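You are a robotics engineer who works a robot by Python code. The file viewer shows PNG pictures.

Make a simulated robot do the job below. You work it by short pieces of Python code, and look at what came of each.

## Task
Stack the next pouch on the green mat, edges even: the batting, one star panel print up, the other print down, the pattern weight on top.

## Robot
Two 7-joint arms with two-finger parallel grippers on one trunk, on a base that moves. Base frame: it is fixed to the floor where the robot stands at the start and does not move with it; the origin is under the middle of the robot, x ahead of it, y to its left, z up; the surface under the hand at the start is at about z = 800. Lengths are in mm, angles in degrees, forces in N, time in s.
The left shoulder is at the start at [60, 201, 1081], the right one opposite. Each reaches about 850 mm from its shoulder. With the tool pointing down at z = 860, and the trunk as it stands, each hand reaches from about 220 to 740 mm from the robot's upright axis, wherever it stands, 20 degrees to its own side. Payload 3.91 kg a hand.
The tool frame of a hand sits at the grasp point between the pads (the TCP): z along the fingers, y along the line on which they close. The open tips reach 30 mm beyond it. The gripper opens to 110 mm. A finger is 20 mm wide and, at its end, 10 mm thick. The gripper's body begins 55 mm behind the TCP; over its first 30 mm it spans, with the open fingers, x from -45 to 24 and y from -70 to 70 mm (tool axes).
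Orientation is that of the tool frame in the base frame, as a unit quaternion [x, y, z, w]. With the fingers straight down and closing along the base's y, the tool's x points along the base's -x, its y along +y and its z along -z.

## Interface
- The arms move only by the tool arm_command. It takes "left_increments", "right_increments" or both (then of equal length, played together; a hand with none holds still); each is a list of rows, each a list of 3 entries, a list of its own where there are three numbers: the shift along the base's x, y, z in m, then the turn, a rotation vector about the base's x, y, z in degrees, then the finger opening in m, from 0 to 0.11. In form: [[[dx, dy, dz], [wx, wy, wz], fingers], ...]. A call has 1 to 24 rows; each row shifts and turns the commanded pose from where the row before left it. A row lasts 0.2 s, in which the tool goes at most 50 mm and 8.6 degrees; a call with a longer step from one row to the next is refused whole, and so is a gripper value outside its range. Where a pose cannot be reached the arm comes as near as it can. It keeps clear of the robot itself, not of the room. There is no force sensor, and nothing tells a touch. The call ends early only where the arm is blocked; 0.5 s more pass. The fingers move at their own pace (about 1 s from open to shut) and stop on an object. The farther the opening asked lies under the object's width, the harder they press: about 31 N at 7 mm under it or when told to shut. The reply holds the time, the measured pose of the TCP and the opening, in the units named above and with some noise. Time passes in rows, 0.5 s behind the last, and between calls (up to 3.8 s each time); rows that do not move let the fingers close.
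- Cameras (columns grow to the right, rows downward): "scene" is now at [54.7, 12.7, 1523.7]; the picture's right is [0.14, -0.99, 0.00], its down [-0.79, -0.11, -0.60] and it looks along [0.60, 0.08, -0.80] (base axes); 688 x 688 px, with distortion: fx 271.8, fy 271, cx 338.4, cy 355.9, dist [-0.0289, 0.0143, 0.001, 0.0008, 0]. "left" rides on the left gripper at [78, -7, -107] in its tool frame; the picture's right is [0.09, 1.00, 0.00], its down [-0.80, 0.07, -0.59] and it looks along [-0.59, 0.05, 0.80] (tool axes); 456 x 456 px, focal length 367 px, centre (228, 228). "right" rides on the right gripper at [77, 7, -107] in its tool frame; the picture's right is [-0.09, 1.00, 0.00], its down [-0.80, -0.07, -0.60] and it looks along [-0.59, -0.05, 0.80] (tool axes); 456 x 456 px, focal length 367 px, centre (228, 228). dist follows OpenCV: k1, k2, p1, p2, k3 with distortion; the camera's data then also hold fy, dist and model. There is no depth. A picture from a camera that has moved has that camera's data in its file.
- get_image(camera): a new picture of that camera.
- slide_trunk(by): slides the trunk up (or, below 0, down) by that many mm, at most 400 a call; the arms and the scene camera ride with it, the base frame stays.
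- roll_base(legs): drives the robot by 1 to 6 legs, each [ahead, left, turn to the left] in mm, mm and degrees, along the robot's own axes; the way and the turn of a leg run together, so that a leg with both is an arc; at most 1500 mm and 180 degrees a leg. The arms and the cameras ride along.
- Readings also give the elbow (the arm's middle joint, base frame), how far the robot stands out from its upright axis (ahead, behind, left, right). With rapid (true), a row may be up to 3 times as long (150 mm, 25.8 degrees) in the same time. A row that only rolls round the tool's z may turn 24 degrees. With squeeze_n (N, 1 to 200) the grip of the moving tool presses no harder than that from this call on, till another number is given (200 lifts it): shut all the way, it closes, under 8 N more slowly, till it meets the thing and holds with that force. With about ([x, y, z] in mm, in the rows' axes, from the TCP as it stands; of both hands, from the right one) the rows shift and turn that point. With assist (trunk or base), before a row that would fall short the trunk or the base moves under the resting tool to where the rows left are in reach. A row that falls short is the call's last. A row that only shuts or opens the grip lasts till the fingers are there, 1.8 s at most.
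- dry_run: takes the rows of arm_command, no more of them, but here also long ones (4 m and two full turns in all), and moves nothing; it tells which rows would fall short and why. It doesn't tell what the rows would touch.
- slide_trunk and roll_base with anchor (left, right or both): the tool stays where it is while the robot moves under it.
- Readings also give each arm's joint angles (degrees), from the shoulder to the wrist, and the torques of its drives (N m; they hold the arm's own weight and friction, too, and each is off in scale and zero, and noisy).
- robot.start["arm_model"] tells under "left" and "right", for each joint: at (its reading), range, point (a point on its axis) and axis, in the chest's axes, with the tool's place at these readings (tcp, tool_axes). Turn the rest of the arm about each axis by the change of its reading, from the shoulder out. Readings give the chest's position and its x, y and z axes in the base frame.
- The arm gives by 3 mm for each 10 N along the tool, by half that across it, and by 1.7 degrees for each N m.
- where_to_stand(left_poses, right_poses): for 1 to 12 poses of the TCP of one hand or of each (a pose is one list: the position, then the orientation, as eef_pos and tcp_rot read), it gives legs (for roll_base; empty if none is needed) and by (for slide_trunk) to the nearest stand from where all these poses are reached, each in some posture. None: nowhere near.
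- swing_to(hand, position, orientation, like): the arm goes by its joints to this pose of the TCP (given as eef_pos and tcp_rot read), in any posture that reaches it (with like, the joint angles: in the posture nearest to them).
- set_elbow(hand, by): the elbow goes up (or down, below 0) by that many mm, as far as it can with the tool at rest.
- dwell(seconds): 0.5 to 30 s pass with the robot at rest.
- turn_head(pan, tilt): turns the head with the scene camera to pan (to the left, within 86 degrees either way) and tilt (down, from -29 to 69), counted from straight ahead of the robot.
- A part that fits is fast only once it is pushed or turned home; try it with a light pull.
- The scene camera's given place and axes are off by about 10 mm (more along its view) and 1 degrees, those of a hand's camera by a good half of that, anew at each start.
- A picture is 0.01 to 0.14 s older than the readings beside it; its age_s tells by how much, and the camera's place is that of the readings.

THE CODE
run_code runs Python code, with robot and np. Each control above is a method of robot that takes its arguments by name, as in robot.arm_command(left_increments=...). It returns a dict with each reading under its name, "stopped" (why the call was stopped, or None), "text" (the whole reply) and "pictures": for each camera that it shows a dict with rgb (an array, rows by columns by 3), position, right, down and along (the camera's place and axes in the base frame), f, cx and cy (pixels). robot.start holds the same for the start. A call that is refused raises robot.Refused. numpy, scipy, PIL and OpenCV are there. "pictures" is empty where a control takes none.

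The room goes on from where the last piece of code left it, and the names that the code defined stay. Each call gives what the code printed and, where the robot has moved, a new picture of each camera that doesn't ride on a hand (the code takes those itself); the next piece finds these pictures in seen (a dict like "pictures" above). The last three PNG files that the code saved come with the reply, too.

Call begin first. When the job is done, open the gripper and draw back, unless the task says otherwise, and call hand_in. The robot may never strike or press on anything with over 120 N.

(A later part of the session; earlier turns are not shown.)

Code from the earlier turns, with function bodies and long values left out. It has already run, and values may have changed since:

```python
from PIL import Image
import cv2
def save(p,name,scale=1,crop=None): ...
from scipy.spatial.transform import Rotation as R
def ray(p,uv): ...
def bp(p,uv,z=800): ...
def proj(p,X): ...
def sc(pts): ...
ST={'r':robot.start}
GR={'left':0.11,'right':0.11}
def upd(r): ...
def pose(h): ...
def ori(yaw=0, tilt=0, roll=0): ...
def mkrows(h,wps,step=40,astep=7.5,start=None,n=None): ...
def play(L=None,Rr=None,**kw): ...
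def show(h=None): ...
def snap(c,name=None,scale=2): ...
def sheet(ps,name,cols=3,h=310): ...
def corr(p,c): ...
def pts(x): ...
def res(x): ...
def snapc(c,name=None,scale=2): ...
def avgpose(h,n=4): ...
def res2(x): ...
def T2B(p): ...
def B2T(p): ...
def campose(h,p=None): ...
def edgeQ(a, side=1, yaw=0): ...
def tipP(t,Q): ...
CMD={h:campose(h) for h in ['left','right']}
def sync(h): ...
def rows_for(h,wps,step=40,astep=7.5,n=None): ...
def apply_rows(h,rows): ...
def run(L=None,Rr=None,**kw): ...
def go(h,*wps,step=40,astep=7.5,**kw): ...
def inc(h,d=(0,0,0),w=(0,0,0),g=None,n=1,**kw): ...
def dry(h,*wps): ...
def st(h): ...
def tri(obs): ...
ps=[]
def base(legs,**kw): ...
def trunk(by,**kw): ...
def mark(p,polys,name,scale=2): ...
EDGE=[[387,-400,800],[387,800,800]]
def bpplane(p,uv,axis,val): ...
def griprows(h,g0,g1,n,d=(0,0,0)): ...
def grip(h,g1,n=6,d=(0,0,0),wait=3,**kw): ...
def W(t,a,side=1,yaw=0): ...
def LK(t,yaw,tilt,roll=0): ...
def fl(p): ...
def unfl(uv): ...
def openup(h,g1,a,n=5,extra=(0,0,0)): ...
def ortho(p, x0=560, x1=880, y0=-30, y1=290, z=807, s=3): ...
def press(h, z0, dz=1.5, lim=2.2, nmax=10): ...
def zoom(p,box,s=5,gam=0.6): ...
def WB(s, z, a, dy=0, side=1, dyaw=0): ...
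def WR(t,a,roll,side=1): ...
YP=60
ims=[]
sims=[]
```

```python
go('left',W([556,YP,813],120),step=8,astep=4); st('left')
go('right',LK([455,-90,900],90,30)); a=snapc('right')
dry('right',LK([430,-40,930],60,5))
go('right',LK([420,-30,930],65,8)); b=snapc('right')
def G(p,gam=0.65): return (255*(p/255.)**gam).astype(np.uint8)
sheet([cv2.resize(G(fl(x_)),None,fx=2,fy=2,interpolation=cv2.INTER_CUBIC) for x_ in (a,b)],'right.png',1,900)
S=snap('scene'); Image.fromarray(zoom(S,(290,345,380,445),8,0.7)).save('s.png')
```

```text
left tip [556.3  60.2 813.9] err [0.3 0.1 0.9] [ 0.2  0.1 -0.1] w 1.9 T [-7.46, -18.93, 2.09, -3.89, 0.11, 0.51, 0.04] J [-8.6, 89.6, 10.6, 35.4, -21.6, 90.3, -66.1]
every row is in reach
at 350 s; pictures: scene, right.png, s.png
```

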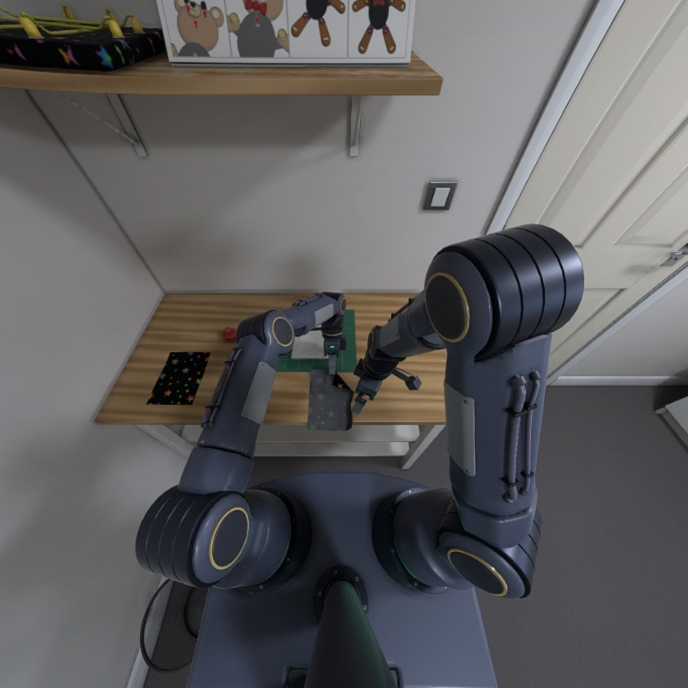

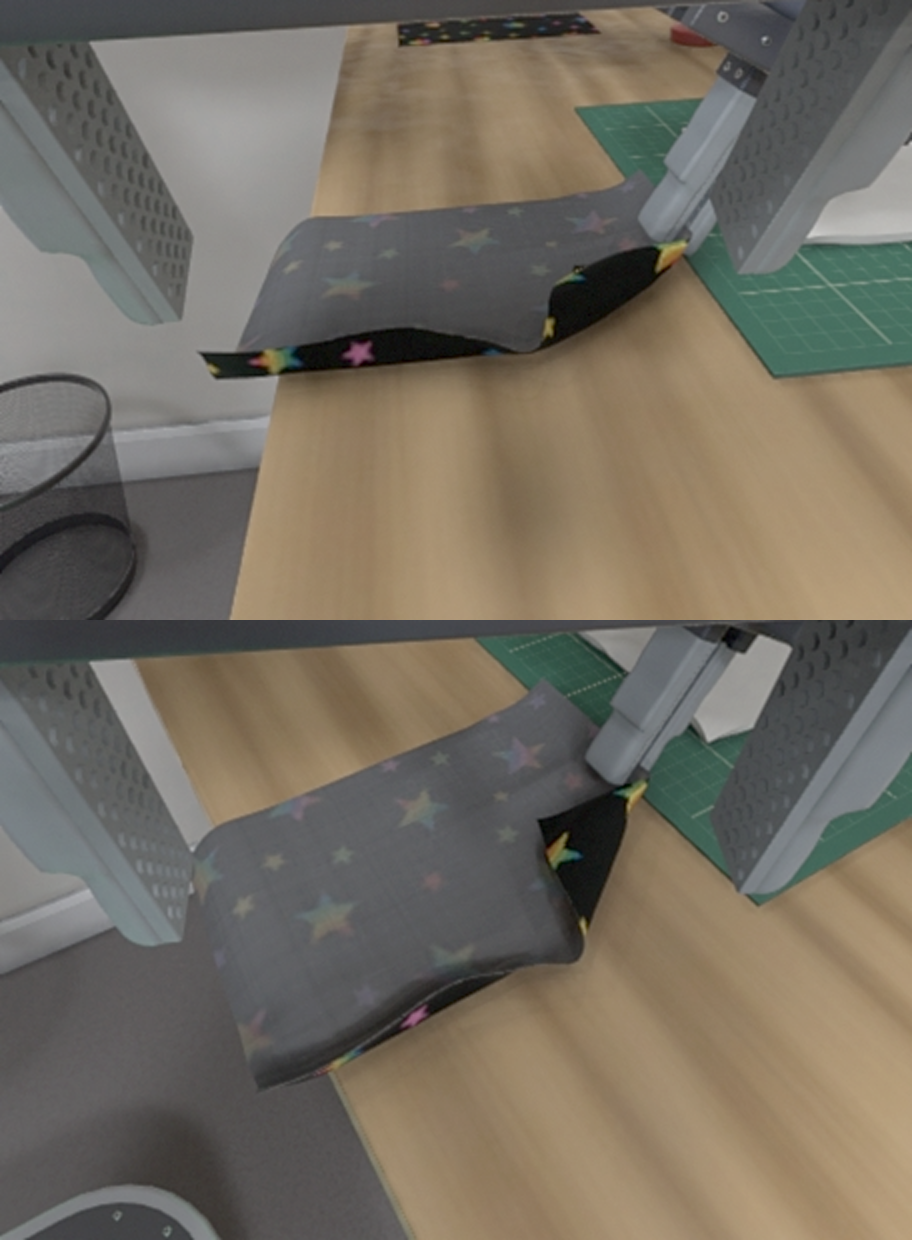

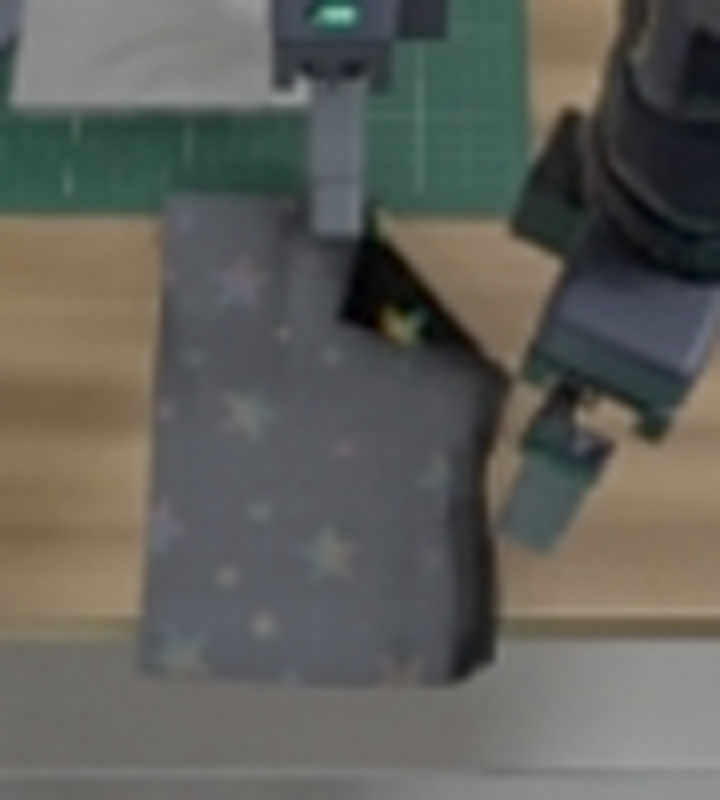

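```python
def u2(uv): return unfl((np.array(uv,float)+.5)/2-.5)[0]
for n,ua,ub in [('ear tip',(552,287),(540,200)),('fold top',(685,243),(645,165)),('fold right',(535,350),(582,340)),('lip corner',(200,352),(258,468)),('pink',(358,353),(415,397)),('far left',(640,172),(543,60))]:
    print(n,B2T(tri([(a,u2(ua)),(b,u2(ub))])))
im,f1,f2=ortho(S,340,600,-60,170,801,3); Image.fromarray(G(im)).save('s.png')
```

```text
ear tip [511.6  58.1 800.4]
fold top [559.9  42.1 821.1]
fold right [485.  -10.3 813.9]
lip corner [364.9   5.3 815.1]
pink [421.6   3.4 809.5]
far left [572.  135.1 812.9]
at 350 s; pictures: s.png
```

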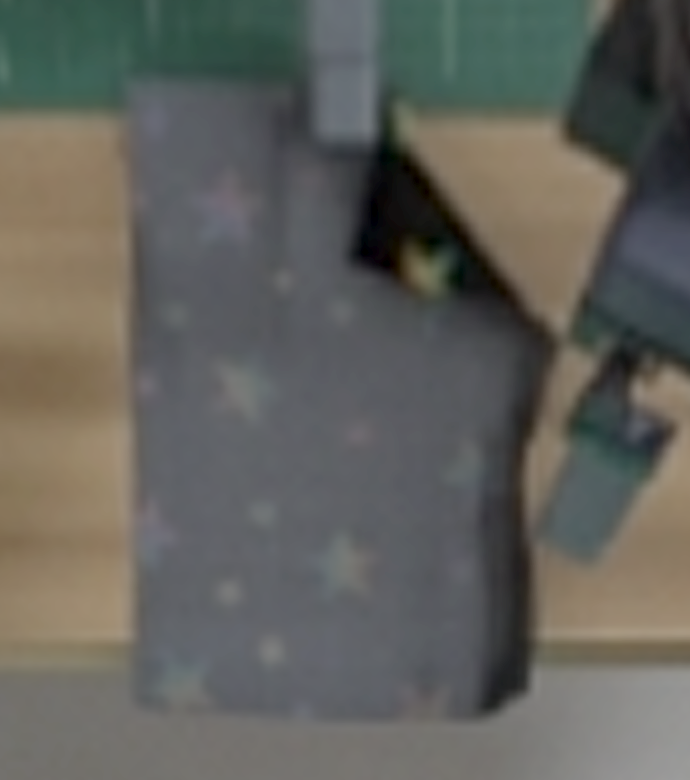

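```python
go('right',LK([420,-90,930],70,15))
GR['left']=0.002
grip('left',34,4,(0,0,7),wait=3); a=snapc('right')
inc('left',(12,0,5),n=3); inc('left',(0,0,50),n=3); b=snapc('right'); st('left')
sheet([G(fl(a)),G(fl(b))],'right.png',2)
```

```text
left tip [567.7  59.  874.9] err [-0.3 -1.1 -0.1] [ 0.1  0.  -0.1] w 34.4 T [-7.03, -18.31, 2.49, -4.6, 0.24, 0.51, -0.08] J [-10.4, 84.5, 11.1, 34.7, -20.5, 96.2, -65.5]
at 355 s; pictures: scene, right.png
```

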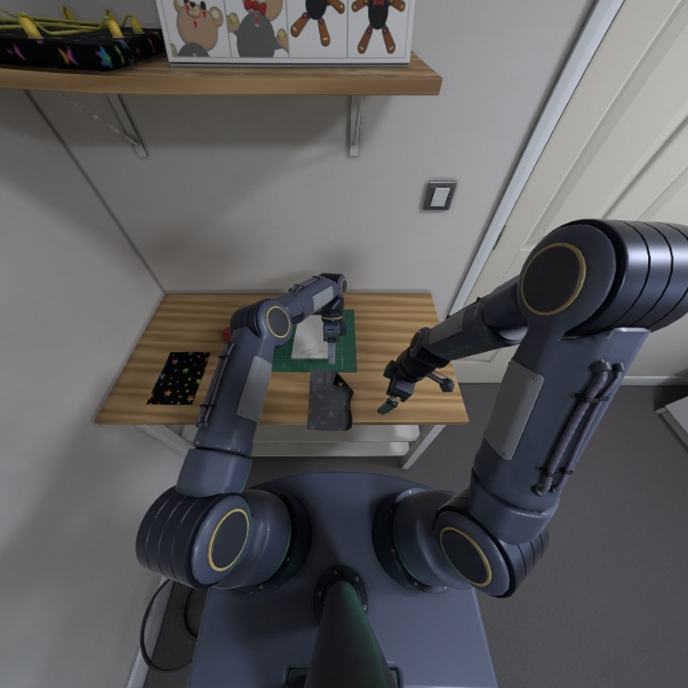

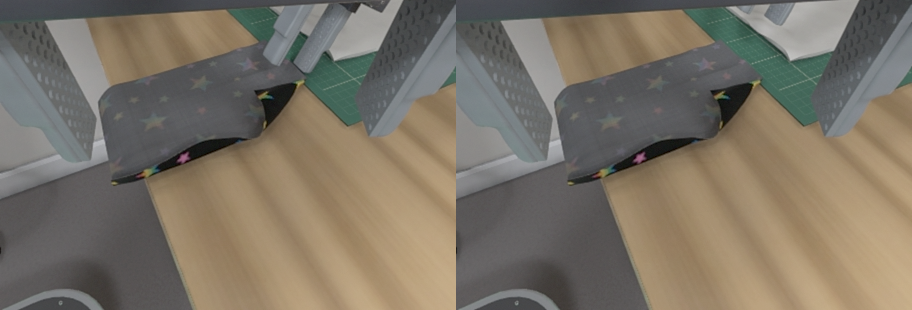

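```python
go('left',W([530,130,930],95)+(70,),LK([475,115,900],-90,28),LK([475,115,815],-90,28),step=25); sync('left')
go('left',LK([475,115,804.5],-90,28),step=4); st('left')
dry('right',W([440,0,880],58,-1),W([465,22,810],58,-1),W([520,18,810],58,-1),W([560,-35,810],58,-1))
go('right',W([440,-10,880],58,-1)+(50,),step=25); sync('right'); st('right')
a=snapc('left'); sheet([cv2.resize(G(fl(a)),None,fx=2,fy=2,interpolation=cv2.INTER_CUBIC)],'left.png',1,900)
```

```text
left tip [474.  115.5 806.6] err [-1.1  0.5  2.1] [-0.1 -0.   0.2] w 69.6 T [-4.67, -12.8, 3.35, -0.83, -0.01, 0.12, -0.04] J [19.5, 60.5, 18.1, 103.6, -23.3, 20.0, -78.0]
every row is in reach
right tip [440.6 -11.2 878. ] err [0. 0. 0.] [0. 0. 0.] w 50.4 T [-3.03, -10.28, -1.48, -1.75, 0.07, -0.64, 0.07] J [-58.6, 60.9, -31.1, 129.1, 27.3, -19.8, -77.3]
at 362 s; pictures: scene, left.png
```

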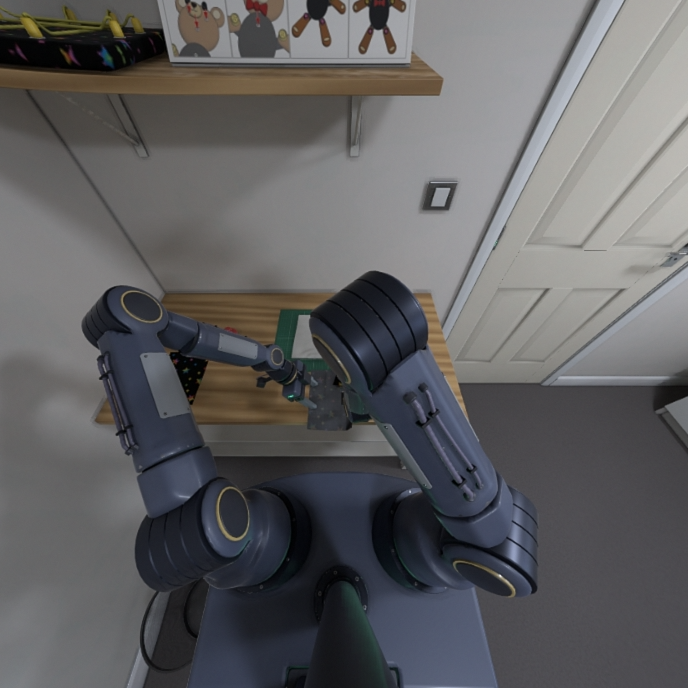

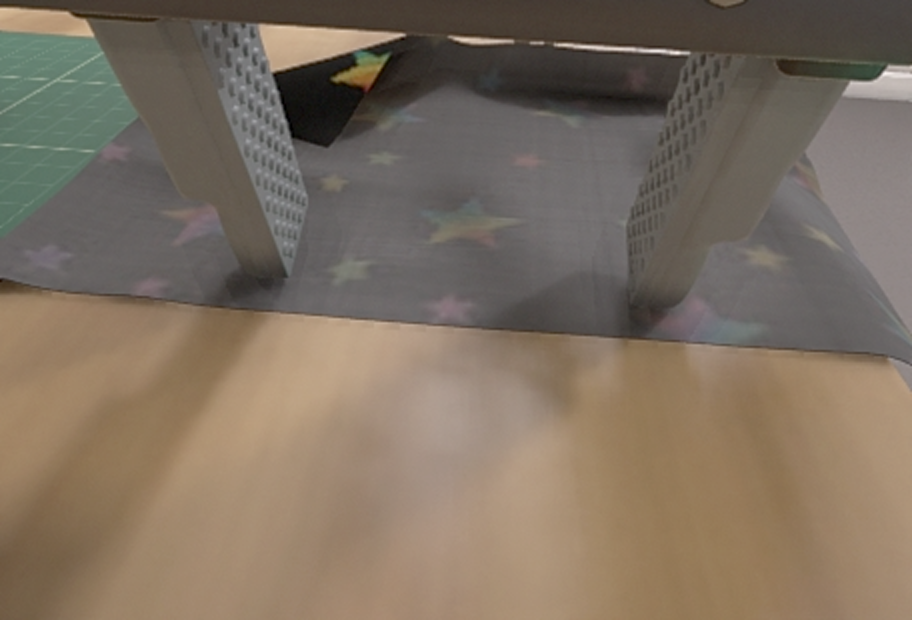

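```python
def LP(x_,y_,z_=808.5,a=58,w=50): return W([x_+w/2*np.sin(np.radians(a)),y_,z_+w/2*np.cos(np.radians(a))],a,-1)
go('right',LP(455,30,850),LP(460,30),step=12); st('right')
ims=[G(fl(snapc('left')))]; rims=[snapc('right')['rgb'][:310]]
for w in [LP(500,24),LP(520,14)]:
    go('right',w,step=6); ims.append(G(fl(snapc('left')))); rims.append(snapc('right')['rgb'][:310])
sheet(ims+[G(x_) for x_ in rims],'left.png',3)
```

```text
right tip [480.8  30.1 823.4] err [-0.2  0.2  1.8] [-0.   0.4 -0.2] w 50.4 T [-3.06, -13.26, -2.08, -1.94, -0.07, -0.65, 0.1] J [-55.7, 73.1, -28.9, 114.8, 31.6, -16.5, -77.9]
at 367 s; pictures: scene, left.png
```

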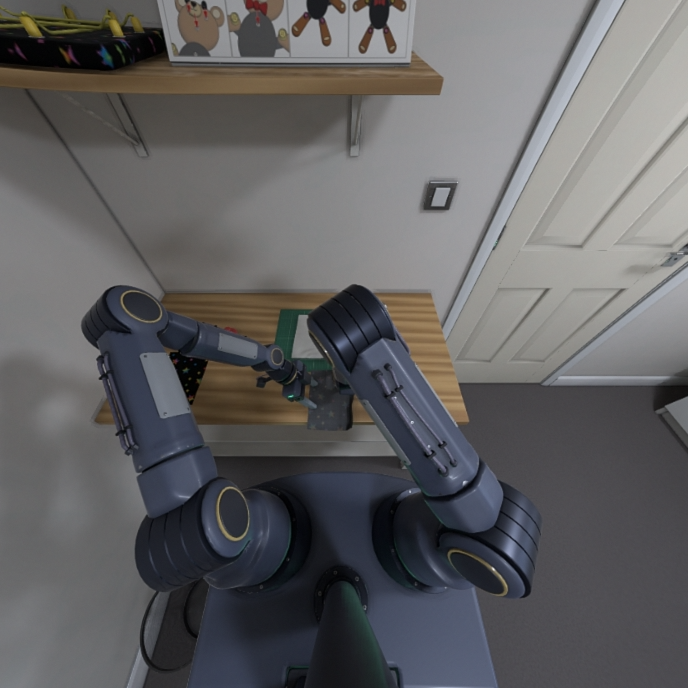

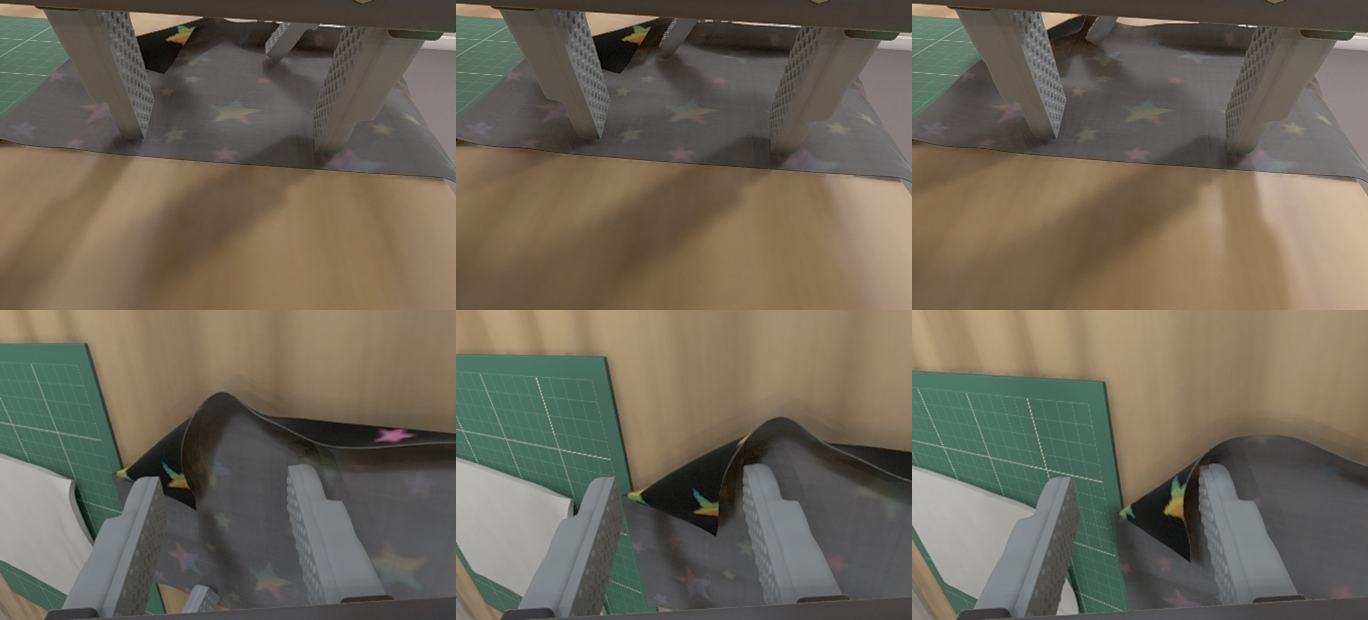

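```python
rims=[]
for w in [LP(538,8),LP(553,-5),LP(565,-28)]:
    go('right',w,step=6); rims.append(G(snapc('right')['rgb'][:310]))
go('right',LP(540,-50,860),step=15); rims.append(G(snapc('right')['rgb'][:310]))
sheet(rims,'right.png',2)
```

```text
at 373 s; pictures: scene, right.png
```

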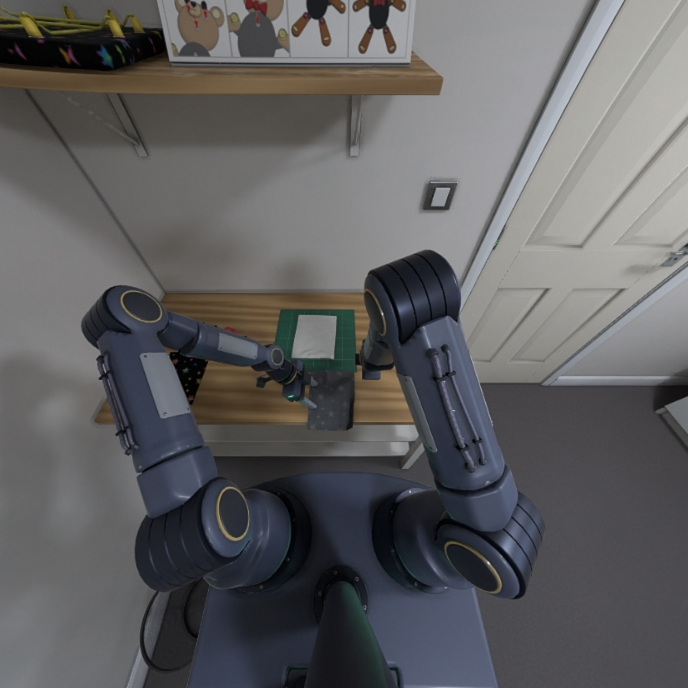

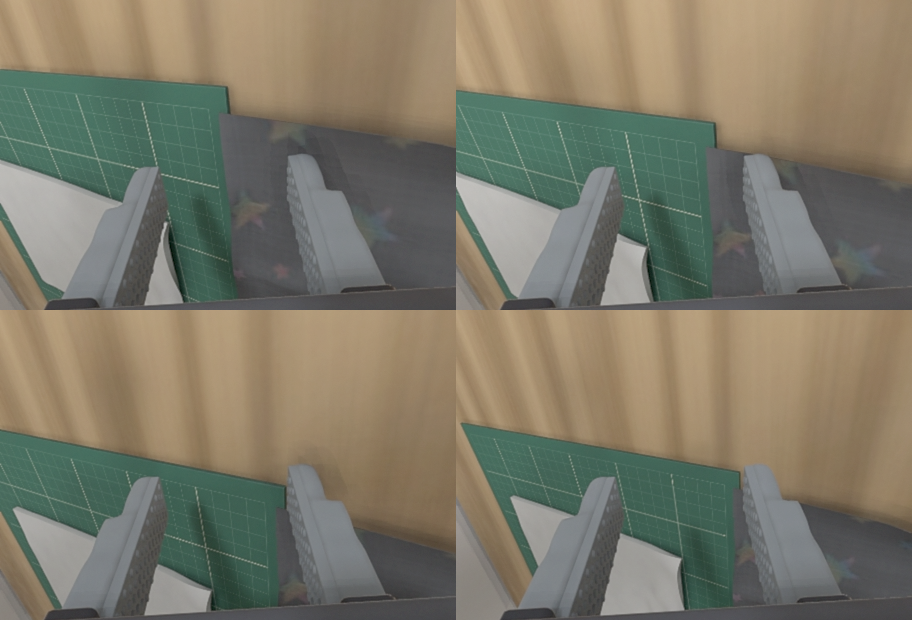

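```python
go('right',LK([470,-70,900],60,10)+(110,),LK([440,-70,880],90,35),step=25); a=snapc('right')
sheet([cv2.resize(G(fl(a)),None,fx=2,fy=2,interpolation=cv2.INTER_CUBIC)],'right.png',1,900)
```

```text
at 375 s; pictures: scene, right.png
```

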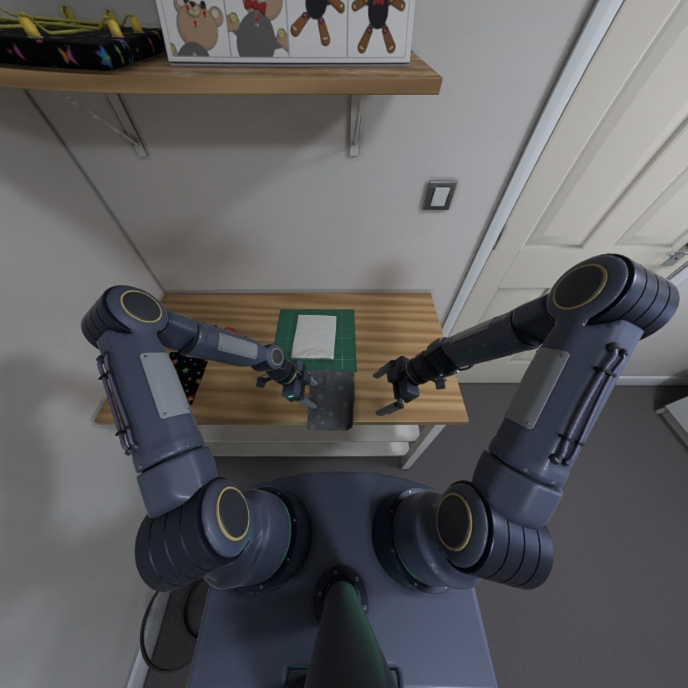

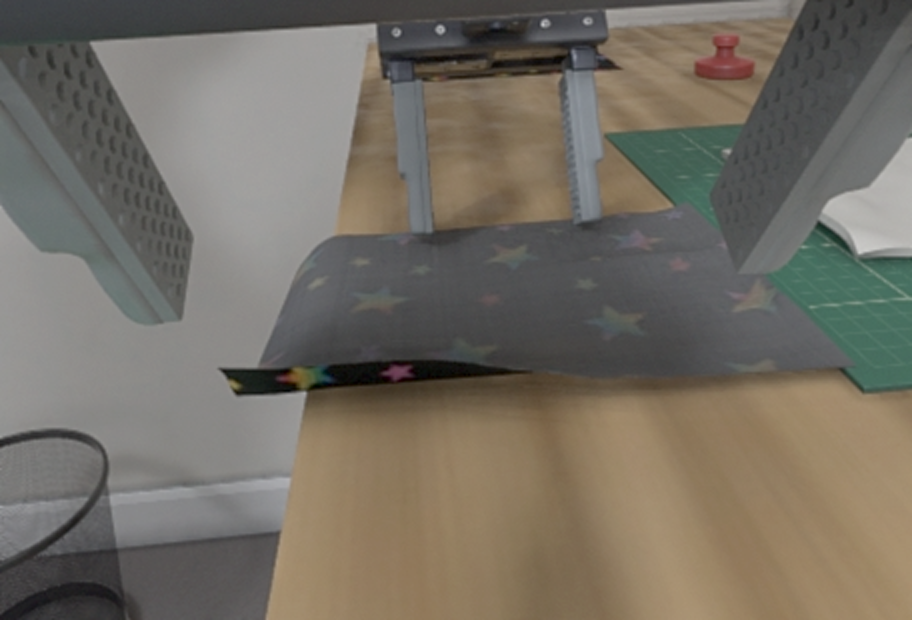

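```python
go('right',LK([440,-20,890],30,10)+(0,),LK([450,28,850],0,0),step=25); sync('right')
for xx in (452,426,400):
    go('right',LK([xx,28,830],0,0),LK([xx,28,805],0,0),step=12)
    go('right',LK([xx,2,803.5],0,0),step=6); go('right',LK([xx,2,799],0,0),step=3); st('right')
    go('right',LK([xx,1,804],0,0),LK([xx,-10,804],0,0),LK([xx,-10,799],0,0),LK([xx,-10,830],0,0),step=8)
go('right',LK([440,-40,880],50,15)+(110,),LK([440,-70,880],90,35),step=25); a=snapc('right')
sheet([cv2.resize(G(fl(a)),None,fx=2,fy=2,interpolation=cv2.INTER_CUBIC)],'right.png',1,900)
```

```text
right tip [452.    2.5 802.8] err [0.  0.4 3.8] [ 0.1 -0.   0. ] w 0.3 T [-2.38, -11.74, -2.04, -2.55, 0.07, -0.15, 0.01] J [-54.1, 78.1, -45.5, 101.8, 57.6, 34.2, -19.1]
right tip [425.7   1.6 801.9] err [-0.2 -0.5  2.9] [0.1 0.  0. ] w 0.3 T [-3.83, -11.43, -2.49, -3.0, 0.02, -0.17, 0.06] J [-55.4, 76.6, -43.3, 106.9, 60.3, 30.6, -21.7]
right tip [399.2   1.5 801.4] err [-0.7 -0.5  2.4] [ 0.   0.1 -0. ] w 0.3 T [-3.09, -12.06, -2.43, -2.56, 0.02, 0.17, 0.07] J [-56.6, 74.9, -40.6, 111.6, 62.7, 26.6, -23.7]
at 400 s; pictures: scene, right.png
```

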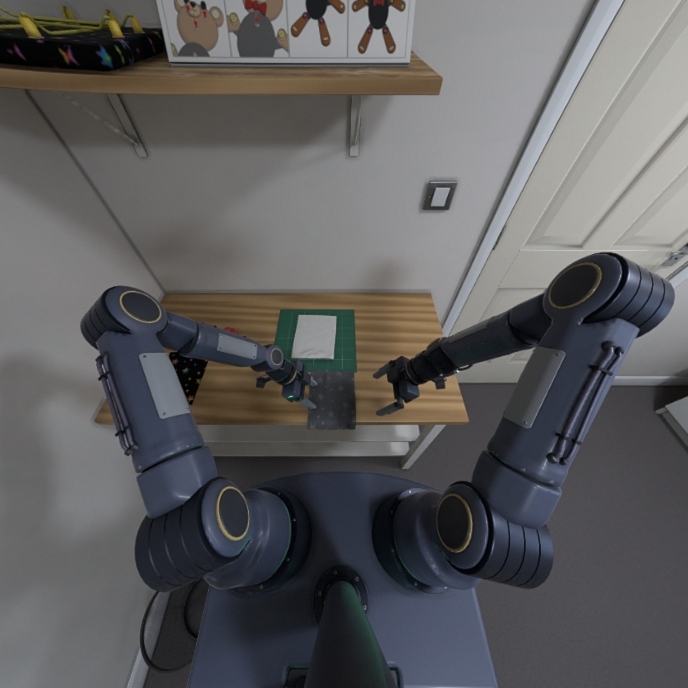

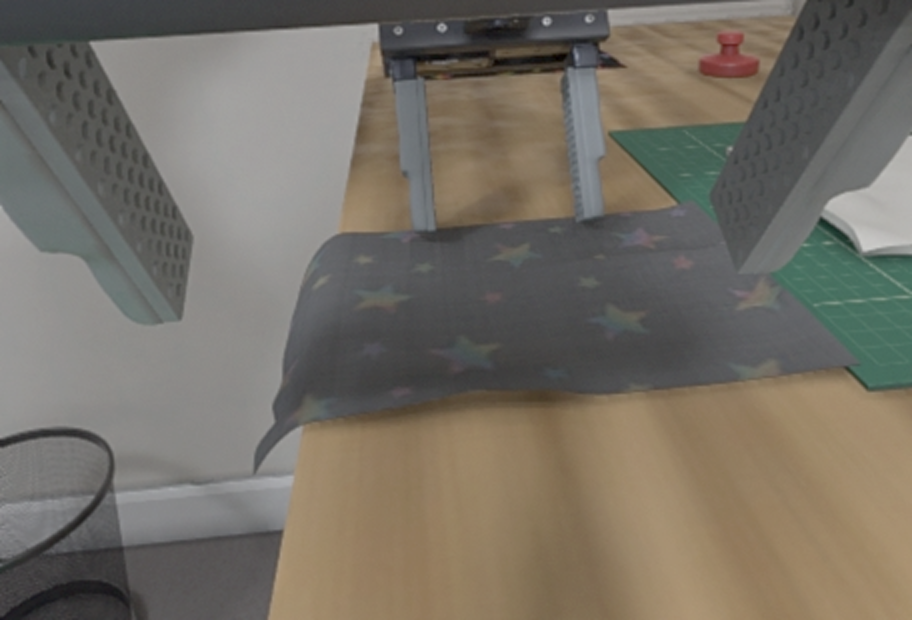

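```python
inc('left',(0,0,12),n=2); inc('left',(0,0,70),n=3)
HS=58; SP=14
def TW(c,a,yaw=0,hs=None,sp=None,dz=0,g=None):
    hs=HS if hs is None else hs; sp=SP if sp is None else sp
    e=np.array([-np.sin(np.radians(yaw)),np.cos(np.radians(yaw)),0]); out=[]
    for side in (1,-1):
        Q=edgeQ(a,side,yaw)*R.from_euler('y',-sp,degrees=True)
        out.append((tipP(np.array(c,float)+side*(hs*e+[0,0,dz]),Q),Q,g))
    return out
def rows2(wps,step=25,astep=6):
    L=[];Rr=[]; sl,sr=CMD['left'],CMD['right']; g0=dict(GR)
    for wl,wr in wps:
        k=1
        for w,s_ in ((wl,sl),(wr,sr)):
            k=max(k,int(np.ceil(max(np.linalg.norm(w[0]-s_[0])/step,(w[1]*s_[1].inv()).magnitude()*57.3/astep))))
        L+=mkrows('left',[wl],start=sl,n=k); Rr+=mkrows('right',[wr],start=sr,n=k)
        GR['left']=L[-1][2]; GR['right']=Rr[-1][2]
        sl,sr=wl[:2],wr[:2]
    GR.update(g0)
    return L,Rr
def go2(*wps,step=25,astep=6):
    L,Rr=rows2(wps,step,astep); return run(L,Rr)
def dry2(*wps):
    L,Rr=rows2(wps,200,40); print(len(L),robot.dry_run(left_increments=L,right_increments=Rr)['text'])
bx,by=29,32
for off in (0,100,200):
    print(off,end=' ');dry2(TW([bx+480,by+off,900],45,hs=100),TW([bx+490,by+off,797],10),TW([bx+535,by+off,800],10),TW([bx+570,by+off,890],42),TW([bx+650,by+off,1030],60))
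for off in (0,40):
    print('lay',off,end=' ');dry2(TW([bx+500,by+off,1030],60),TW([bx+800,by+off,1010],50),TW([bx+730,by+off,985],62),TW([bx+660,by+off,890],55),TW([bx+575,by+off,818],45))
```

```text
0 6 every row is in reach
100 6 every row is in reach
200 6 every row is in reach
lay 0 6 every row is in reach
lay 40 6 every row is in reach
at 402 s; pictures: scene
```

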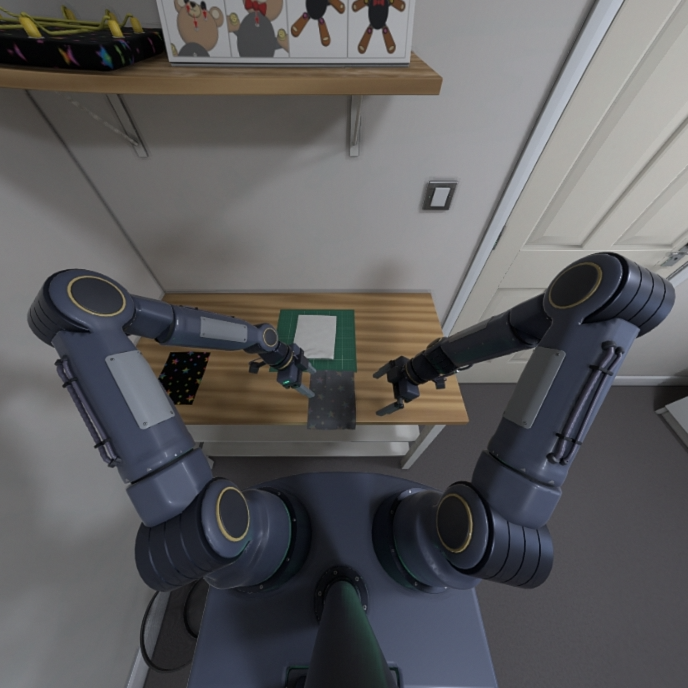

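```python
go('right',LK([440,-150,930],70,20))
go('left',LK([480,350,940],-40,10),LK([505,577,900],0,0)+(70,)); pA=snapc('left')
print(B2T(ST['r']['left_elbow']))
go('left',LK([505,577,815],0,0),step=25); sync('left'); go('left',LK([505,577,799.5],0,0),step=4); st('left')
inc('left',(-45,0,0),n=6); a=snapc('left'); st('left')
inc('left',(0,0,10),n=2); inc('left',(0,0,40),n=2)
go('left',LK([503,533,850],-90,0)+(100,)); go('left',LK([503,533,815],-90,0),step=20); sync('left'); go('left',LK([503,533,799.5],-90,0),step=4); st('left')
b=snapc('left')
inc('left',(0,-60,0),n=6); c=snapc('left'); st('left')
sheet([pA,a,b,c],'left.png',2)
```

```text
[ 289.7  436.  1318.6]
left tip [504.9 575.8 801.6] err [-0.3 -1.2  2.1] [-0.  -0.2  0.1] w 69.6 T [-3.63, -13.16, 1.04, -3.77, 0.04, -0.2, -0.02] J [35.5, 56.7, -10.1, 66.0, -9.4, 44.7, -34.3]
left tip [461.1 575.2 802. ] err [ 0.9 -1.9  2.5] [ 0.  -0.4  0.1] w 69.6 T [-2.02, -12.78, -0.27, -1.96, -0.21, 0.48, -0.09] J [38.0, 51.9, -10.2, 75.9, -9.8, 38.7, -36.5]
left tip [504.2 532.3 803.1] err [ 1.2 -0.6  3.6] [-0.2  0.   0.1] w 100.3 T [-3.57, -13.72, 1.63, -3.18, -0.21, 0.04, 0.0] J [41.7, 54.3, 7.5, 73.8, -32.2, 43.8, -106.1]
left tip [503.  472.7 802.4] err [ 0.1 -0.3  2.9] [0.2 0.  0.2] w 100.4 T [-4.09, -12.66, 2.18, -1.8, 0.19, 0.44, -0.02] J [35.0, 52.3, 4.6, 82.9, -34.2, 38.6, -96.6]
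at 419 s; pictures: scene, left.png
```

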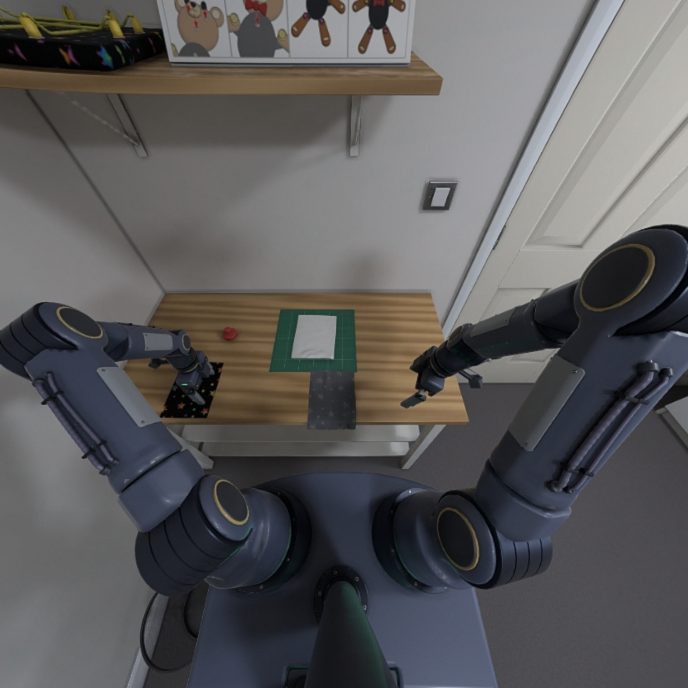

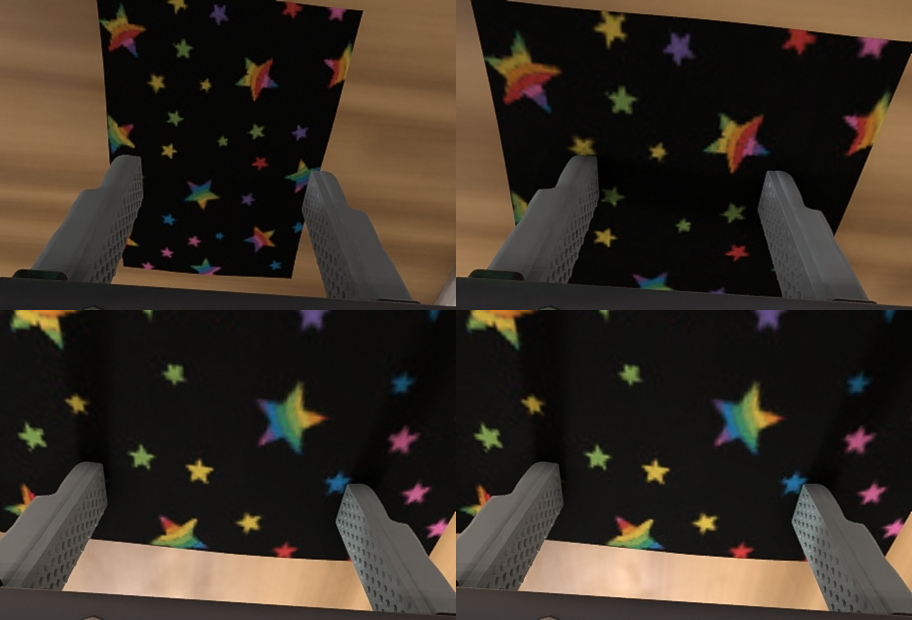

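```python
inc('left',(0,-150,0),n=14); st('left')
inc('left',(0,0,10),n=2); inc('left',(0,0,40),n=2)
go('left',LK([462,367,870],0,0)+(70,)); a=snapc('left')
go('left',LK([462,367,815],0,0),step=20); sync('left'); go('left',LK([462,367,799.5],0,0),step=4); st('left')
inc('left',(-45,0,0),n=6); b=snapc('left')
inc('left',(0,0,10),n=2); inc('left',(-10,0,90),g=110,n=3); c=snapc('left')
sheet([a,b,c],'left.png',3)
```

```text
left tip [505.5 323.1 801.3] err [2.5 0.1 1.8] [0.1 0.1 0.2] w 100.4 T [-4.92, -10.63, 2.51, -1.29, 0.28, -0.12, 0.0] J [14.6, 53.2, -1.9, 96.0, -37.2, 30.4, -73.3]
left tip [463.3 366.1 802.3] err [ 1.4 -0.9  2.8] [ 0.1  0.1 -0.1] w 69.3 T [-4.58, -12.5, 1.38, -2.34, 0.12, -0.04, -0.04] J [8.5, 50.7, -19.7, 102.4, -10.2, 21.7, -11.3]
at 433 s; pictures: scene, left.png
```

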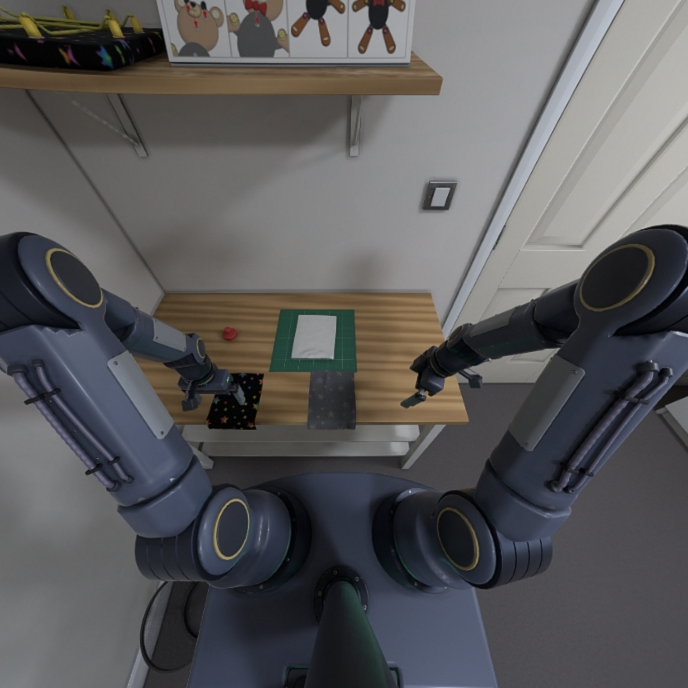

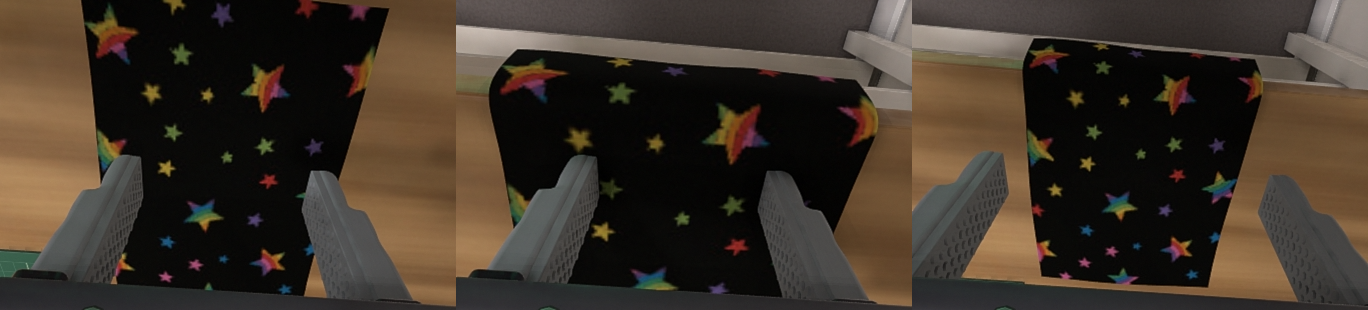

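```python
far=B2T(bp(c,[(1042-912,276),(1207-912,287)],801.5)); print(far)
side=B2T(bp(c,[(1024-912,75),(1260-912,100)],801.5)); print(side)
yr,yl=side[0,1],side[1,1]
print(bpplane(b,[(517-456,50)],1,yr),bpplane(b,[(857-456,80)],1,yl),bpplane(c,[(1033-912,39)],1,yr),bpplane(c,[(1256-912,59)],1,yl))
# bin: rim and foot from the sideways look
for z in (250,300,350): print(z,B2T(bp(ps[0],[(302,422),(328,401),(328,445)],z))[:,:2].tolist())
print(B2T(bp(ps[0],[(310,440),(328,423),(328,460)],0))[:,:2])
```

```text
[[560.4 292.2 801.5]
 [560.9 440.2 801.5]]
[[391.  292.9 801.5]
 [393.2 441.6 801.5]]
[[376.8 292.9 768.1]] [[375.1 441.6 774.3]] [[375.4 292.9 772.7]] [[374.7 441.6 771.8]]
250 [[-244.82139590154281, 583.0684419786899], [-120.60392254325377, 707.0632186948595], [-103.85519710222837, 472.9700182677388]]
300 [[-236.7575630703675, 564.0736079121207], [-117.21343332977183, 683.4034193643262], [-101.09483299939448, 458.11733708721]]
350 [[-228.69373023919223, 545.0787738455517], [-113.82294411628988, 659.7436200337928], [-98.3344688965606, 443.2646559066812]]
[[-224.7  570.9]
 [-127.1  679.7]
 [-111.7  463.5]]
at 433 s; pictures: none, as the robot has not moved
```

```python
go('left',LK([475,322,860],-90,0)+(100,)); go('left',LK([475,322,815],-90,0),step=20); sync('left'); go('left',LK([475,322,799.5],-90,0),step=4); st('left')
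inc('left',(3.5,0,0),n=2); inc('left',(0,-100,0),n=12); st('left')
inc('left',(0,0,10),n=2); inc('left',(0,0,50),n=2)
go('left',LK([410,267,900],0,0)+(110,)); c=snapc('left','left.png')
```

```text
left tip [474.1 322.4 802.1] err [-0.9  0.5  2.6] [-0.1  0.  -0.2] w 100.4 T [-3.84, -11.32, 1.7, -2.51, -0.1, -0.19, -0.07] J [14.3, 50.9, -3.9, 102.6, -39.5, 25.9, -71.3]
left tip [477.6 222.7 802.2] err [-0.9  0.6  2.7] [ 0.2  0.1 -0. ] w 100.7 T [-5.01, -10.41, 2.62, -0.98, 0.15, -0.05, 0.02] J [-1.4, 55.5, -6.6, 104.3, -38.4, 24.3, -56.7]
at 448 s; pictures: scene, left.png
```

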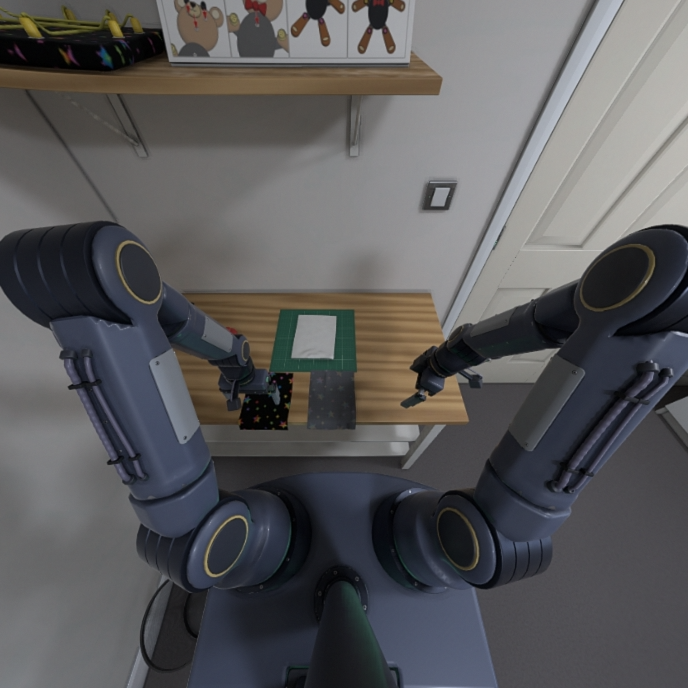

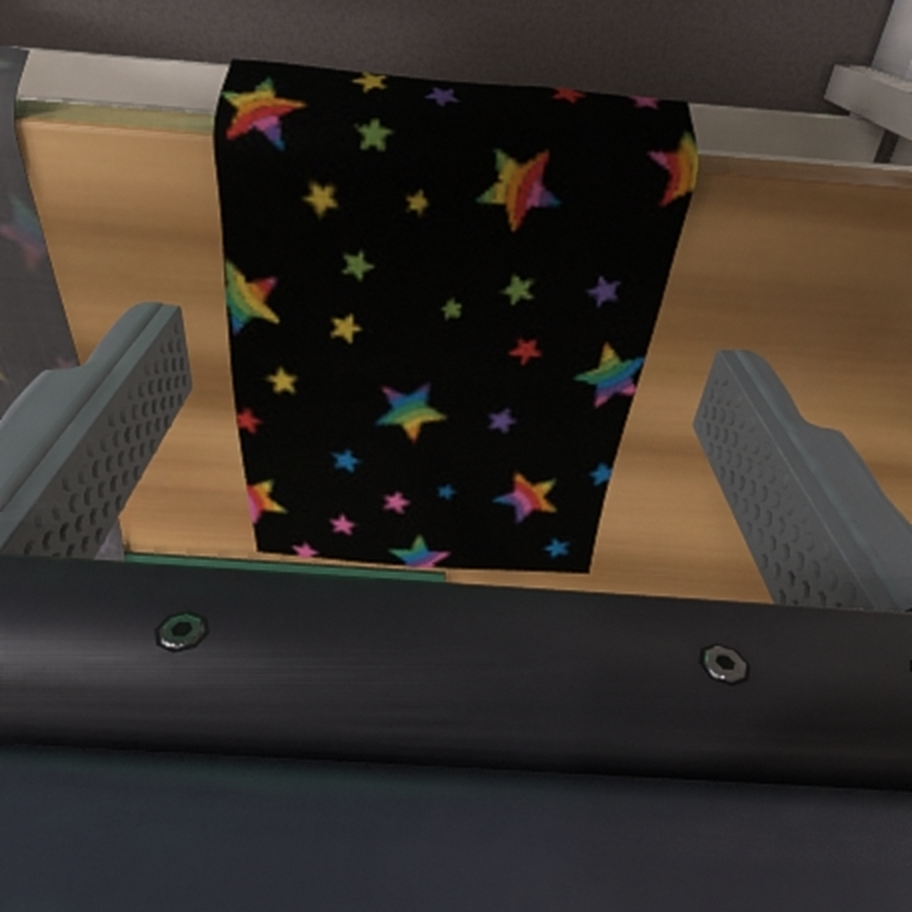

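```python
far=B2T(bp(c,np.array([(258,551),(590,573)])/2-.25,801.5)); side=B2T(bp(c,np.array([(216,160),(690,200)])/2-.25,801.5)); print(far,side)
print(bpplane(c,[(232/2,59/2)],1,side[0,1]),bpplane(c,[(688/2,101/2)],1,side[1,1]))
YA=side[:,1].mean()
inc('left',(30,0,40),n=2)
base([[-180,80,0]]); upd(robot.dwell(seconds=1)); sync('left'); sync('right'); st('left'); st('right')
wps=[TW([300,YA,900],45,hs=90,g=64),TW([325,YA,792],12),TW([385,YA,792],12),TW([365,YA,806],12),TW([400,YA,885],42),TW([455,YA,940],58),TW([510,YA,1040],62)]
dry2(*wps)
```

```text
[[563.9 195.2 801.5]
 [563.8 344.7 801.5]] [[397.  194.4 801.5]
 [396.1 344.2 801.5]]
[[373.2 194.4 772.3]] [[372.3 344.2 773.6]]
base [-137.8, 127.0, -7.0] [-152.2  109.4] [474.0, 287.0, 306.0, 338.0]
left tip [262.7 347.1 939.6] err [0. 0. 0.] [0. 0. 0.] w 110.0 T [-4.03, -9.38, 1.01, -3.84, -0.08, 0.04, 0.01] J [-19.5, 32.0, -28.6, 114.7, -9.1, 35.3, 2.0]
right tip [260.4 -72.5 931.4] err [0. 0. 0.] [0. 0. 0.] w 110.2 T [-3.09, -9.52, 0.98, -3.92, 0.12, 0.12, 0.04] J [-8.1, 29.6, -20.7, 120.2, 23.1, 26.8, -101.1]
9 every row is in reach
at 451 s; pictures: scene
```

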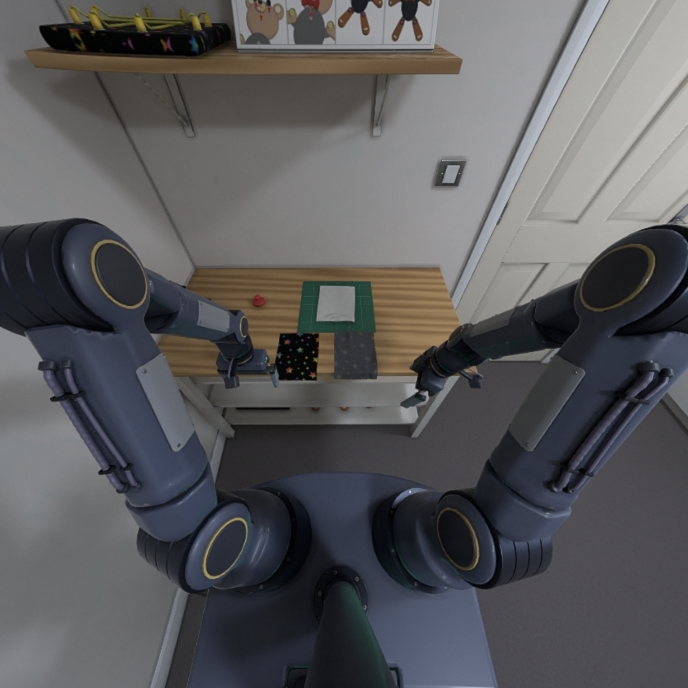

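```python
def LT(Lx,Lz,w,y,a=12,yaw=0,**k): return TW([Lx+w/2*np.sin(np.radians(a)),y,Lz+w/2*np.cos(np.radians(a))],a,yaw,g=w,**k)
def sync2():
    # mean of a few small steps, to thin out the reading noise
    E={'left':[],'right':[]}
    for d in (2,-2,2,-2):
        z=lambda h:[[[0,0,d/1000],[0,0,0],GR[h]]]
        run(z('left'),z('right'))
        for h in E:
            P,Q=campose(h); P2,Q2=pose(h); E[h].append(np.r_[P-CMD[h][0],(Q*CMD[h][1].inv()).as_rotvec()]); E[h].append(np.r_[P2-CMD[h][0],(Q2*CMD[h][1].inv()).as_rotvec()])
    for h in E:
        e=np.mean(E[h],0); CMD[h]=(CMD[h][0]+e[:3],R.from_rotvec(e[3:])*CMD[h][1]); print('sync',h,B2T(e[:3]),np.round(np.degrees(e[3:]),2))
go2(TW([300,YA,900],45,hs=90,g=56),LT(335,762,56,YA)); sync2(); go2(LT(350,762,56,YA),step=10); st('left'); st('right')
a=snapc('left'); b=snapc('right')
for p,n in ((a,'left.png'),(b,'right.png')): mark(dict(p,rgb=G(p['rgb'][:310])),[EDGE,[[372.7,YA-75,773],[372.7,YA+75,773]]],n)
```

```text
sync left [-3.3  1.1 -0.9] [ 0.1 -0.1 -0.3]
sync right [ 0.4  0.3 -0.2] [-0.3  0.3 -0.1]
left tip [355.7 326.2 789.7] err [-0.1 -1.1  0.3] [-0.  -0.1  0.1] w 56.1 T [-5.3, -13.19, -0.65, 2.0, 0.19, -1.05, -0.09] J [3.1, 93.3, -32.1, 107.8, -17.3, -102.9, -81.9]
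right tip [357.  211.7 788.3] err [ 1.2  0.5 -1.2] [ 0.2 -0.2 -0.1] w 56.1 T [-3.58, -15.46, -0.16, -1.1, -0.15, -1.19, 0.01] J [-40.9, 103.3, -9.4, 92.3, 29.2, -83.3, -90.9]
at 460 s; pictures: scene, left.png, right.png
```

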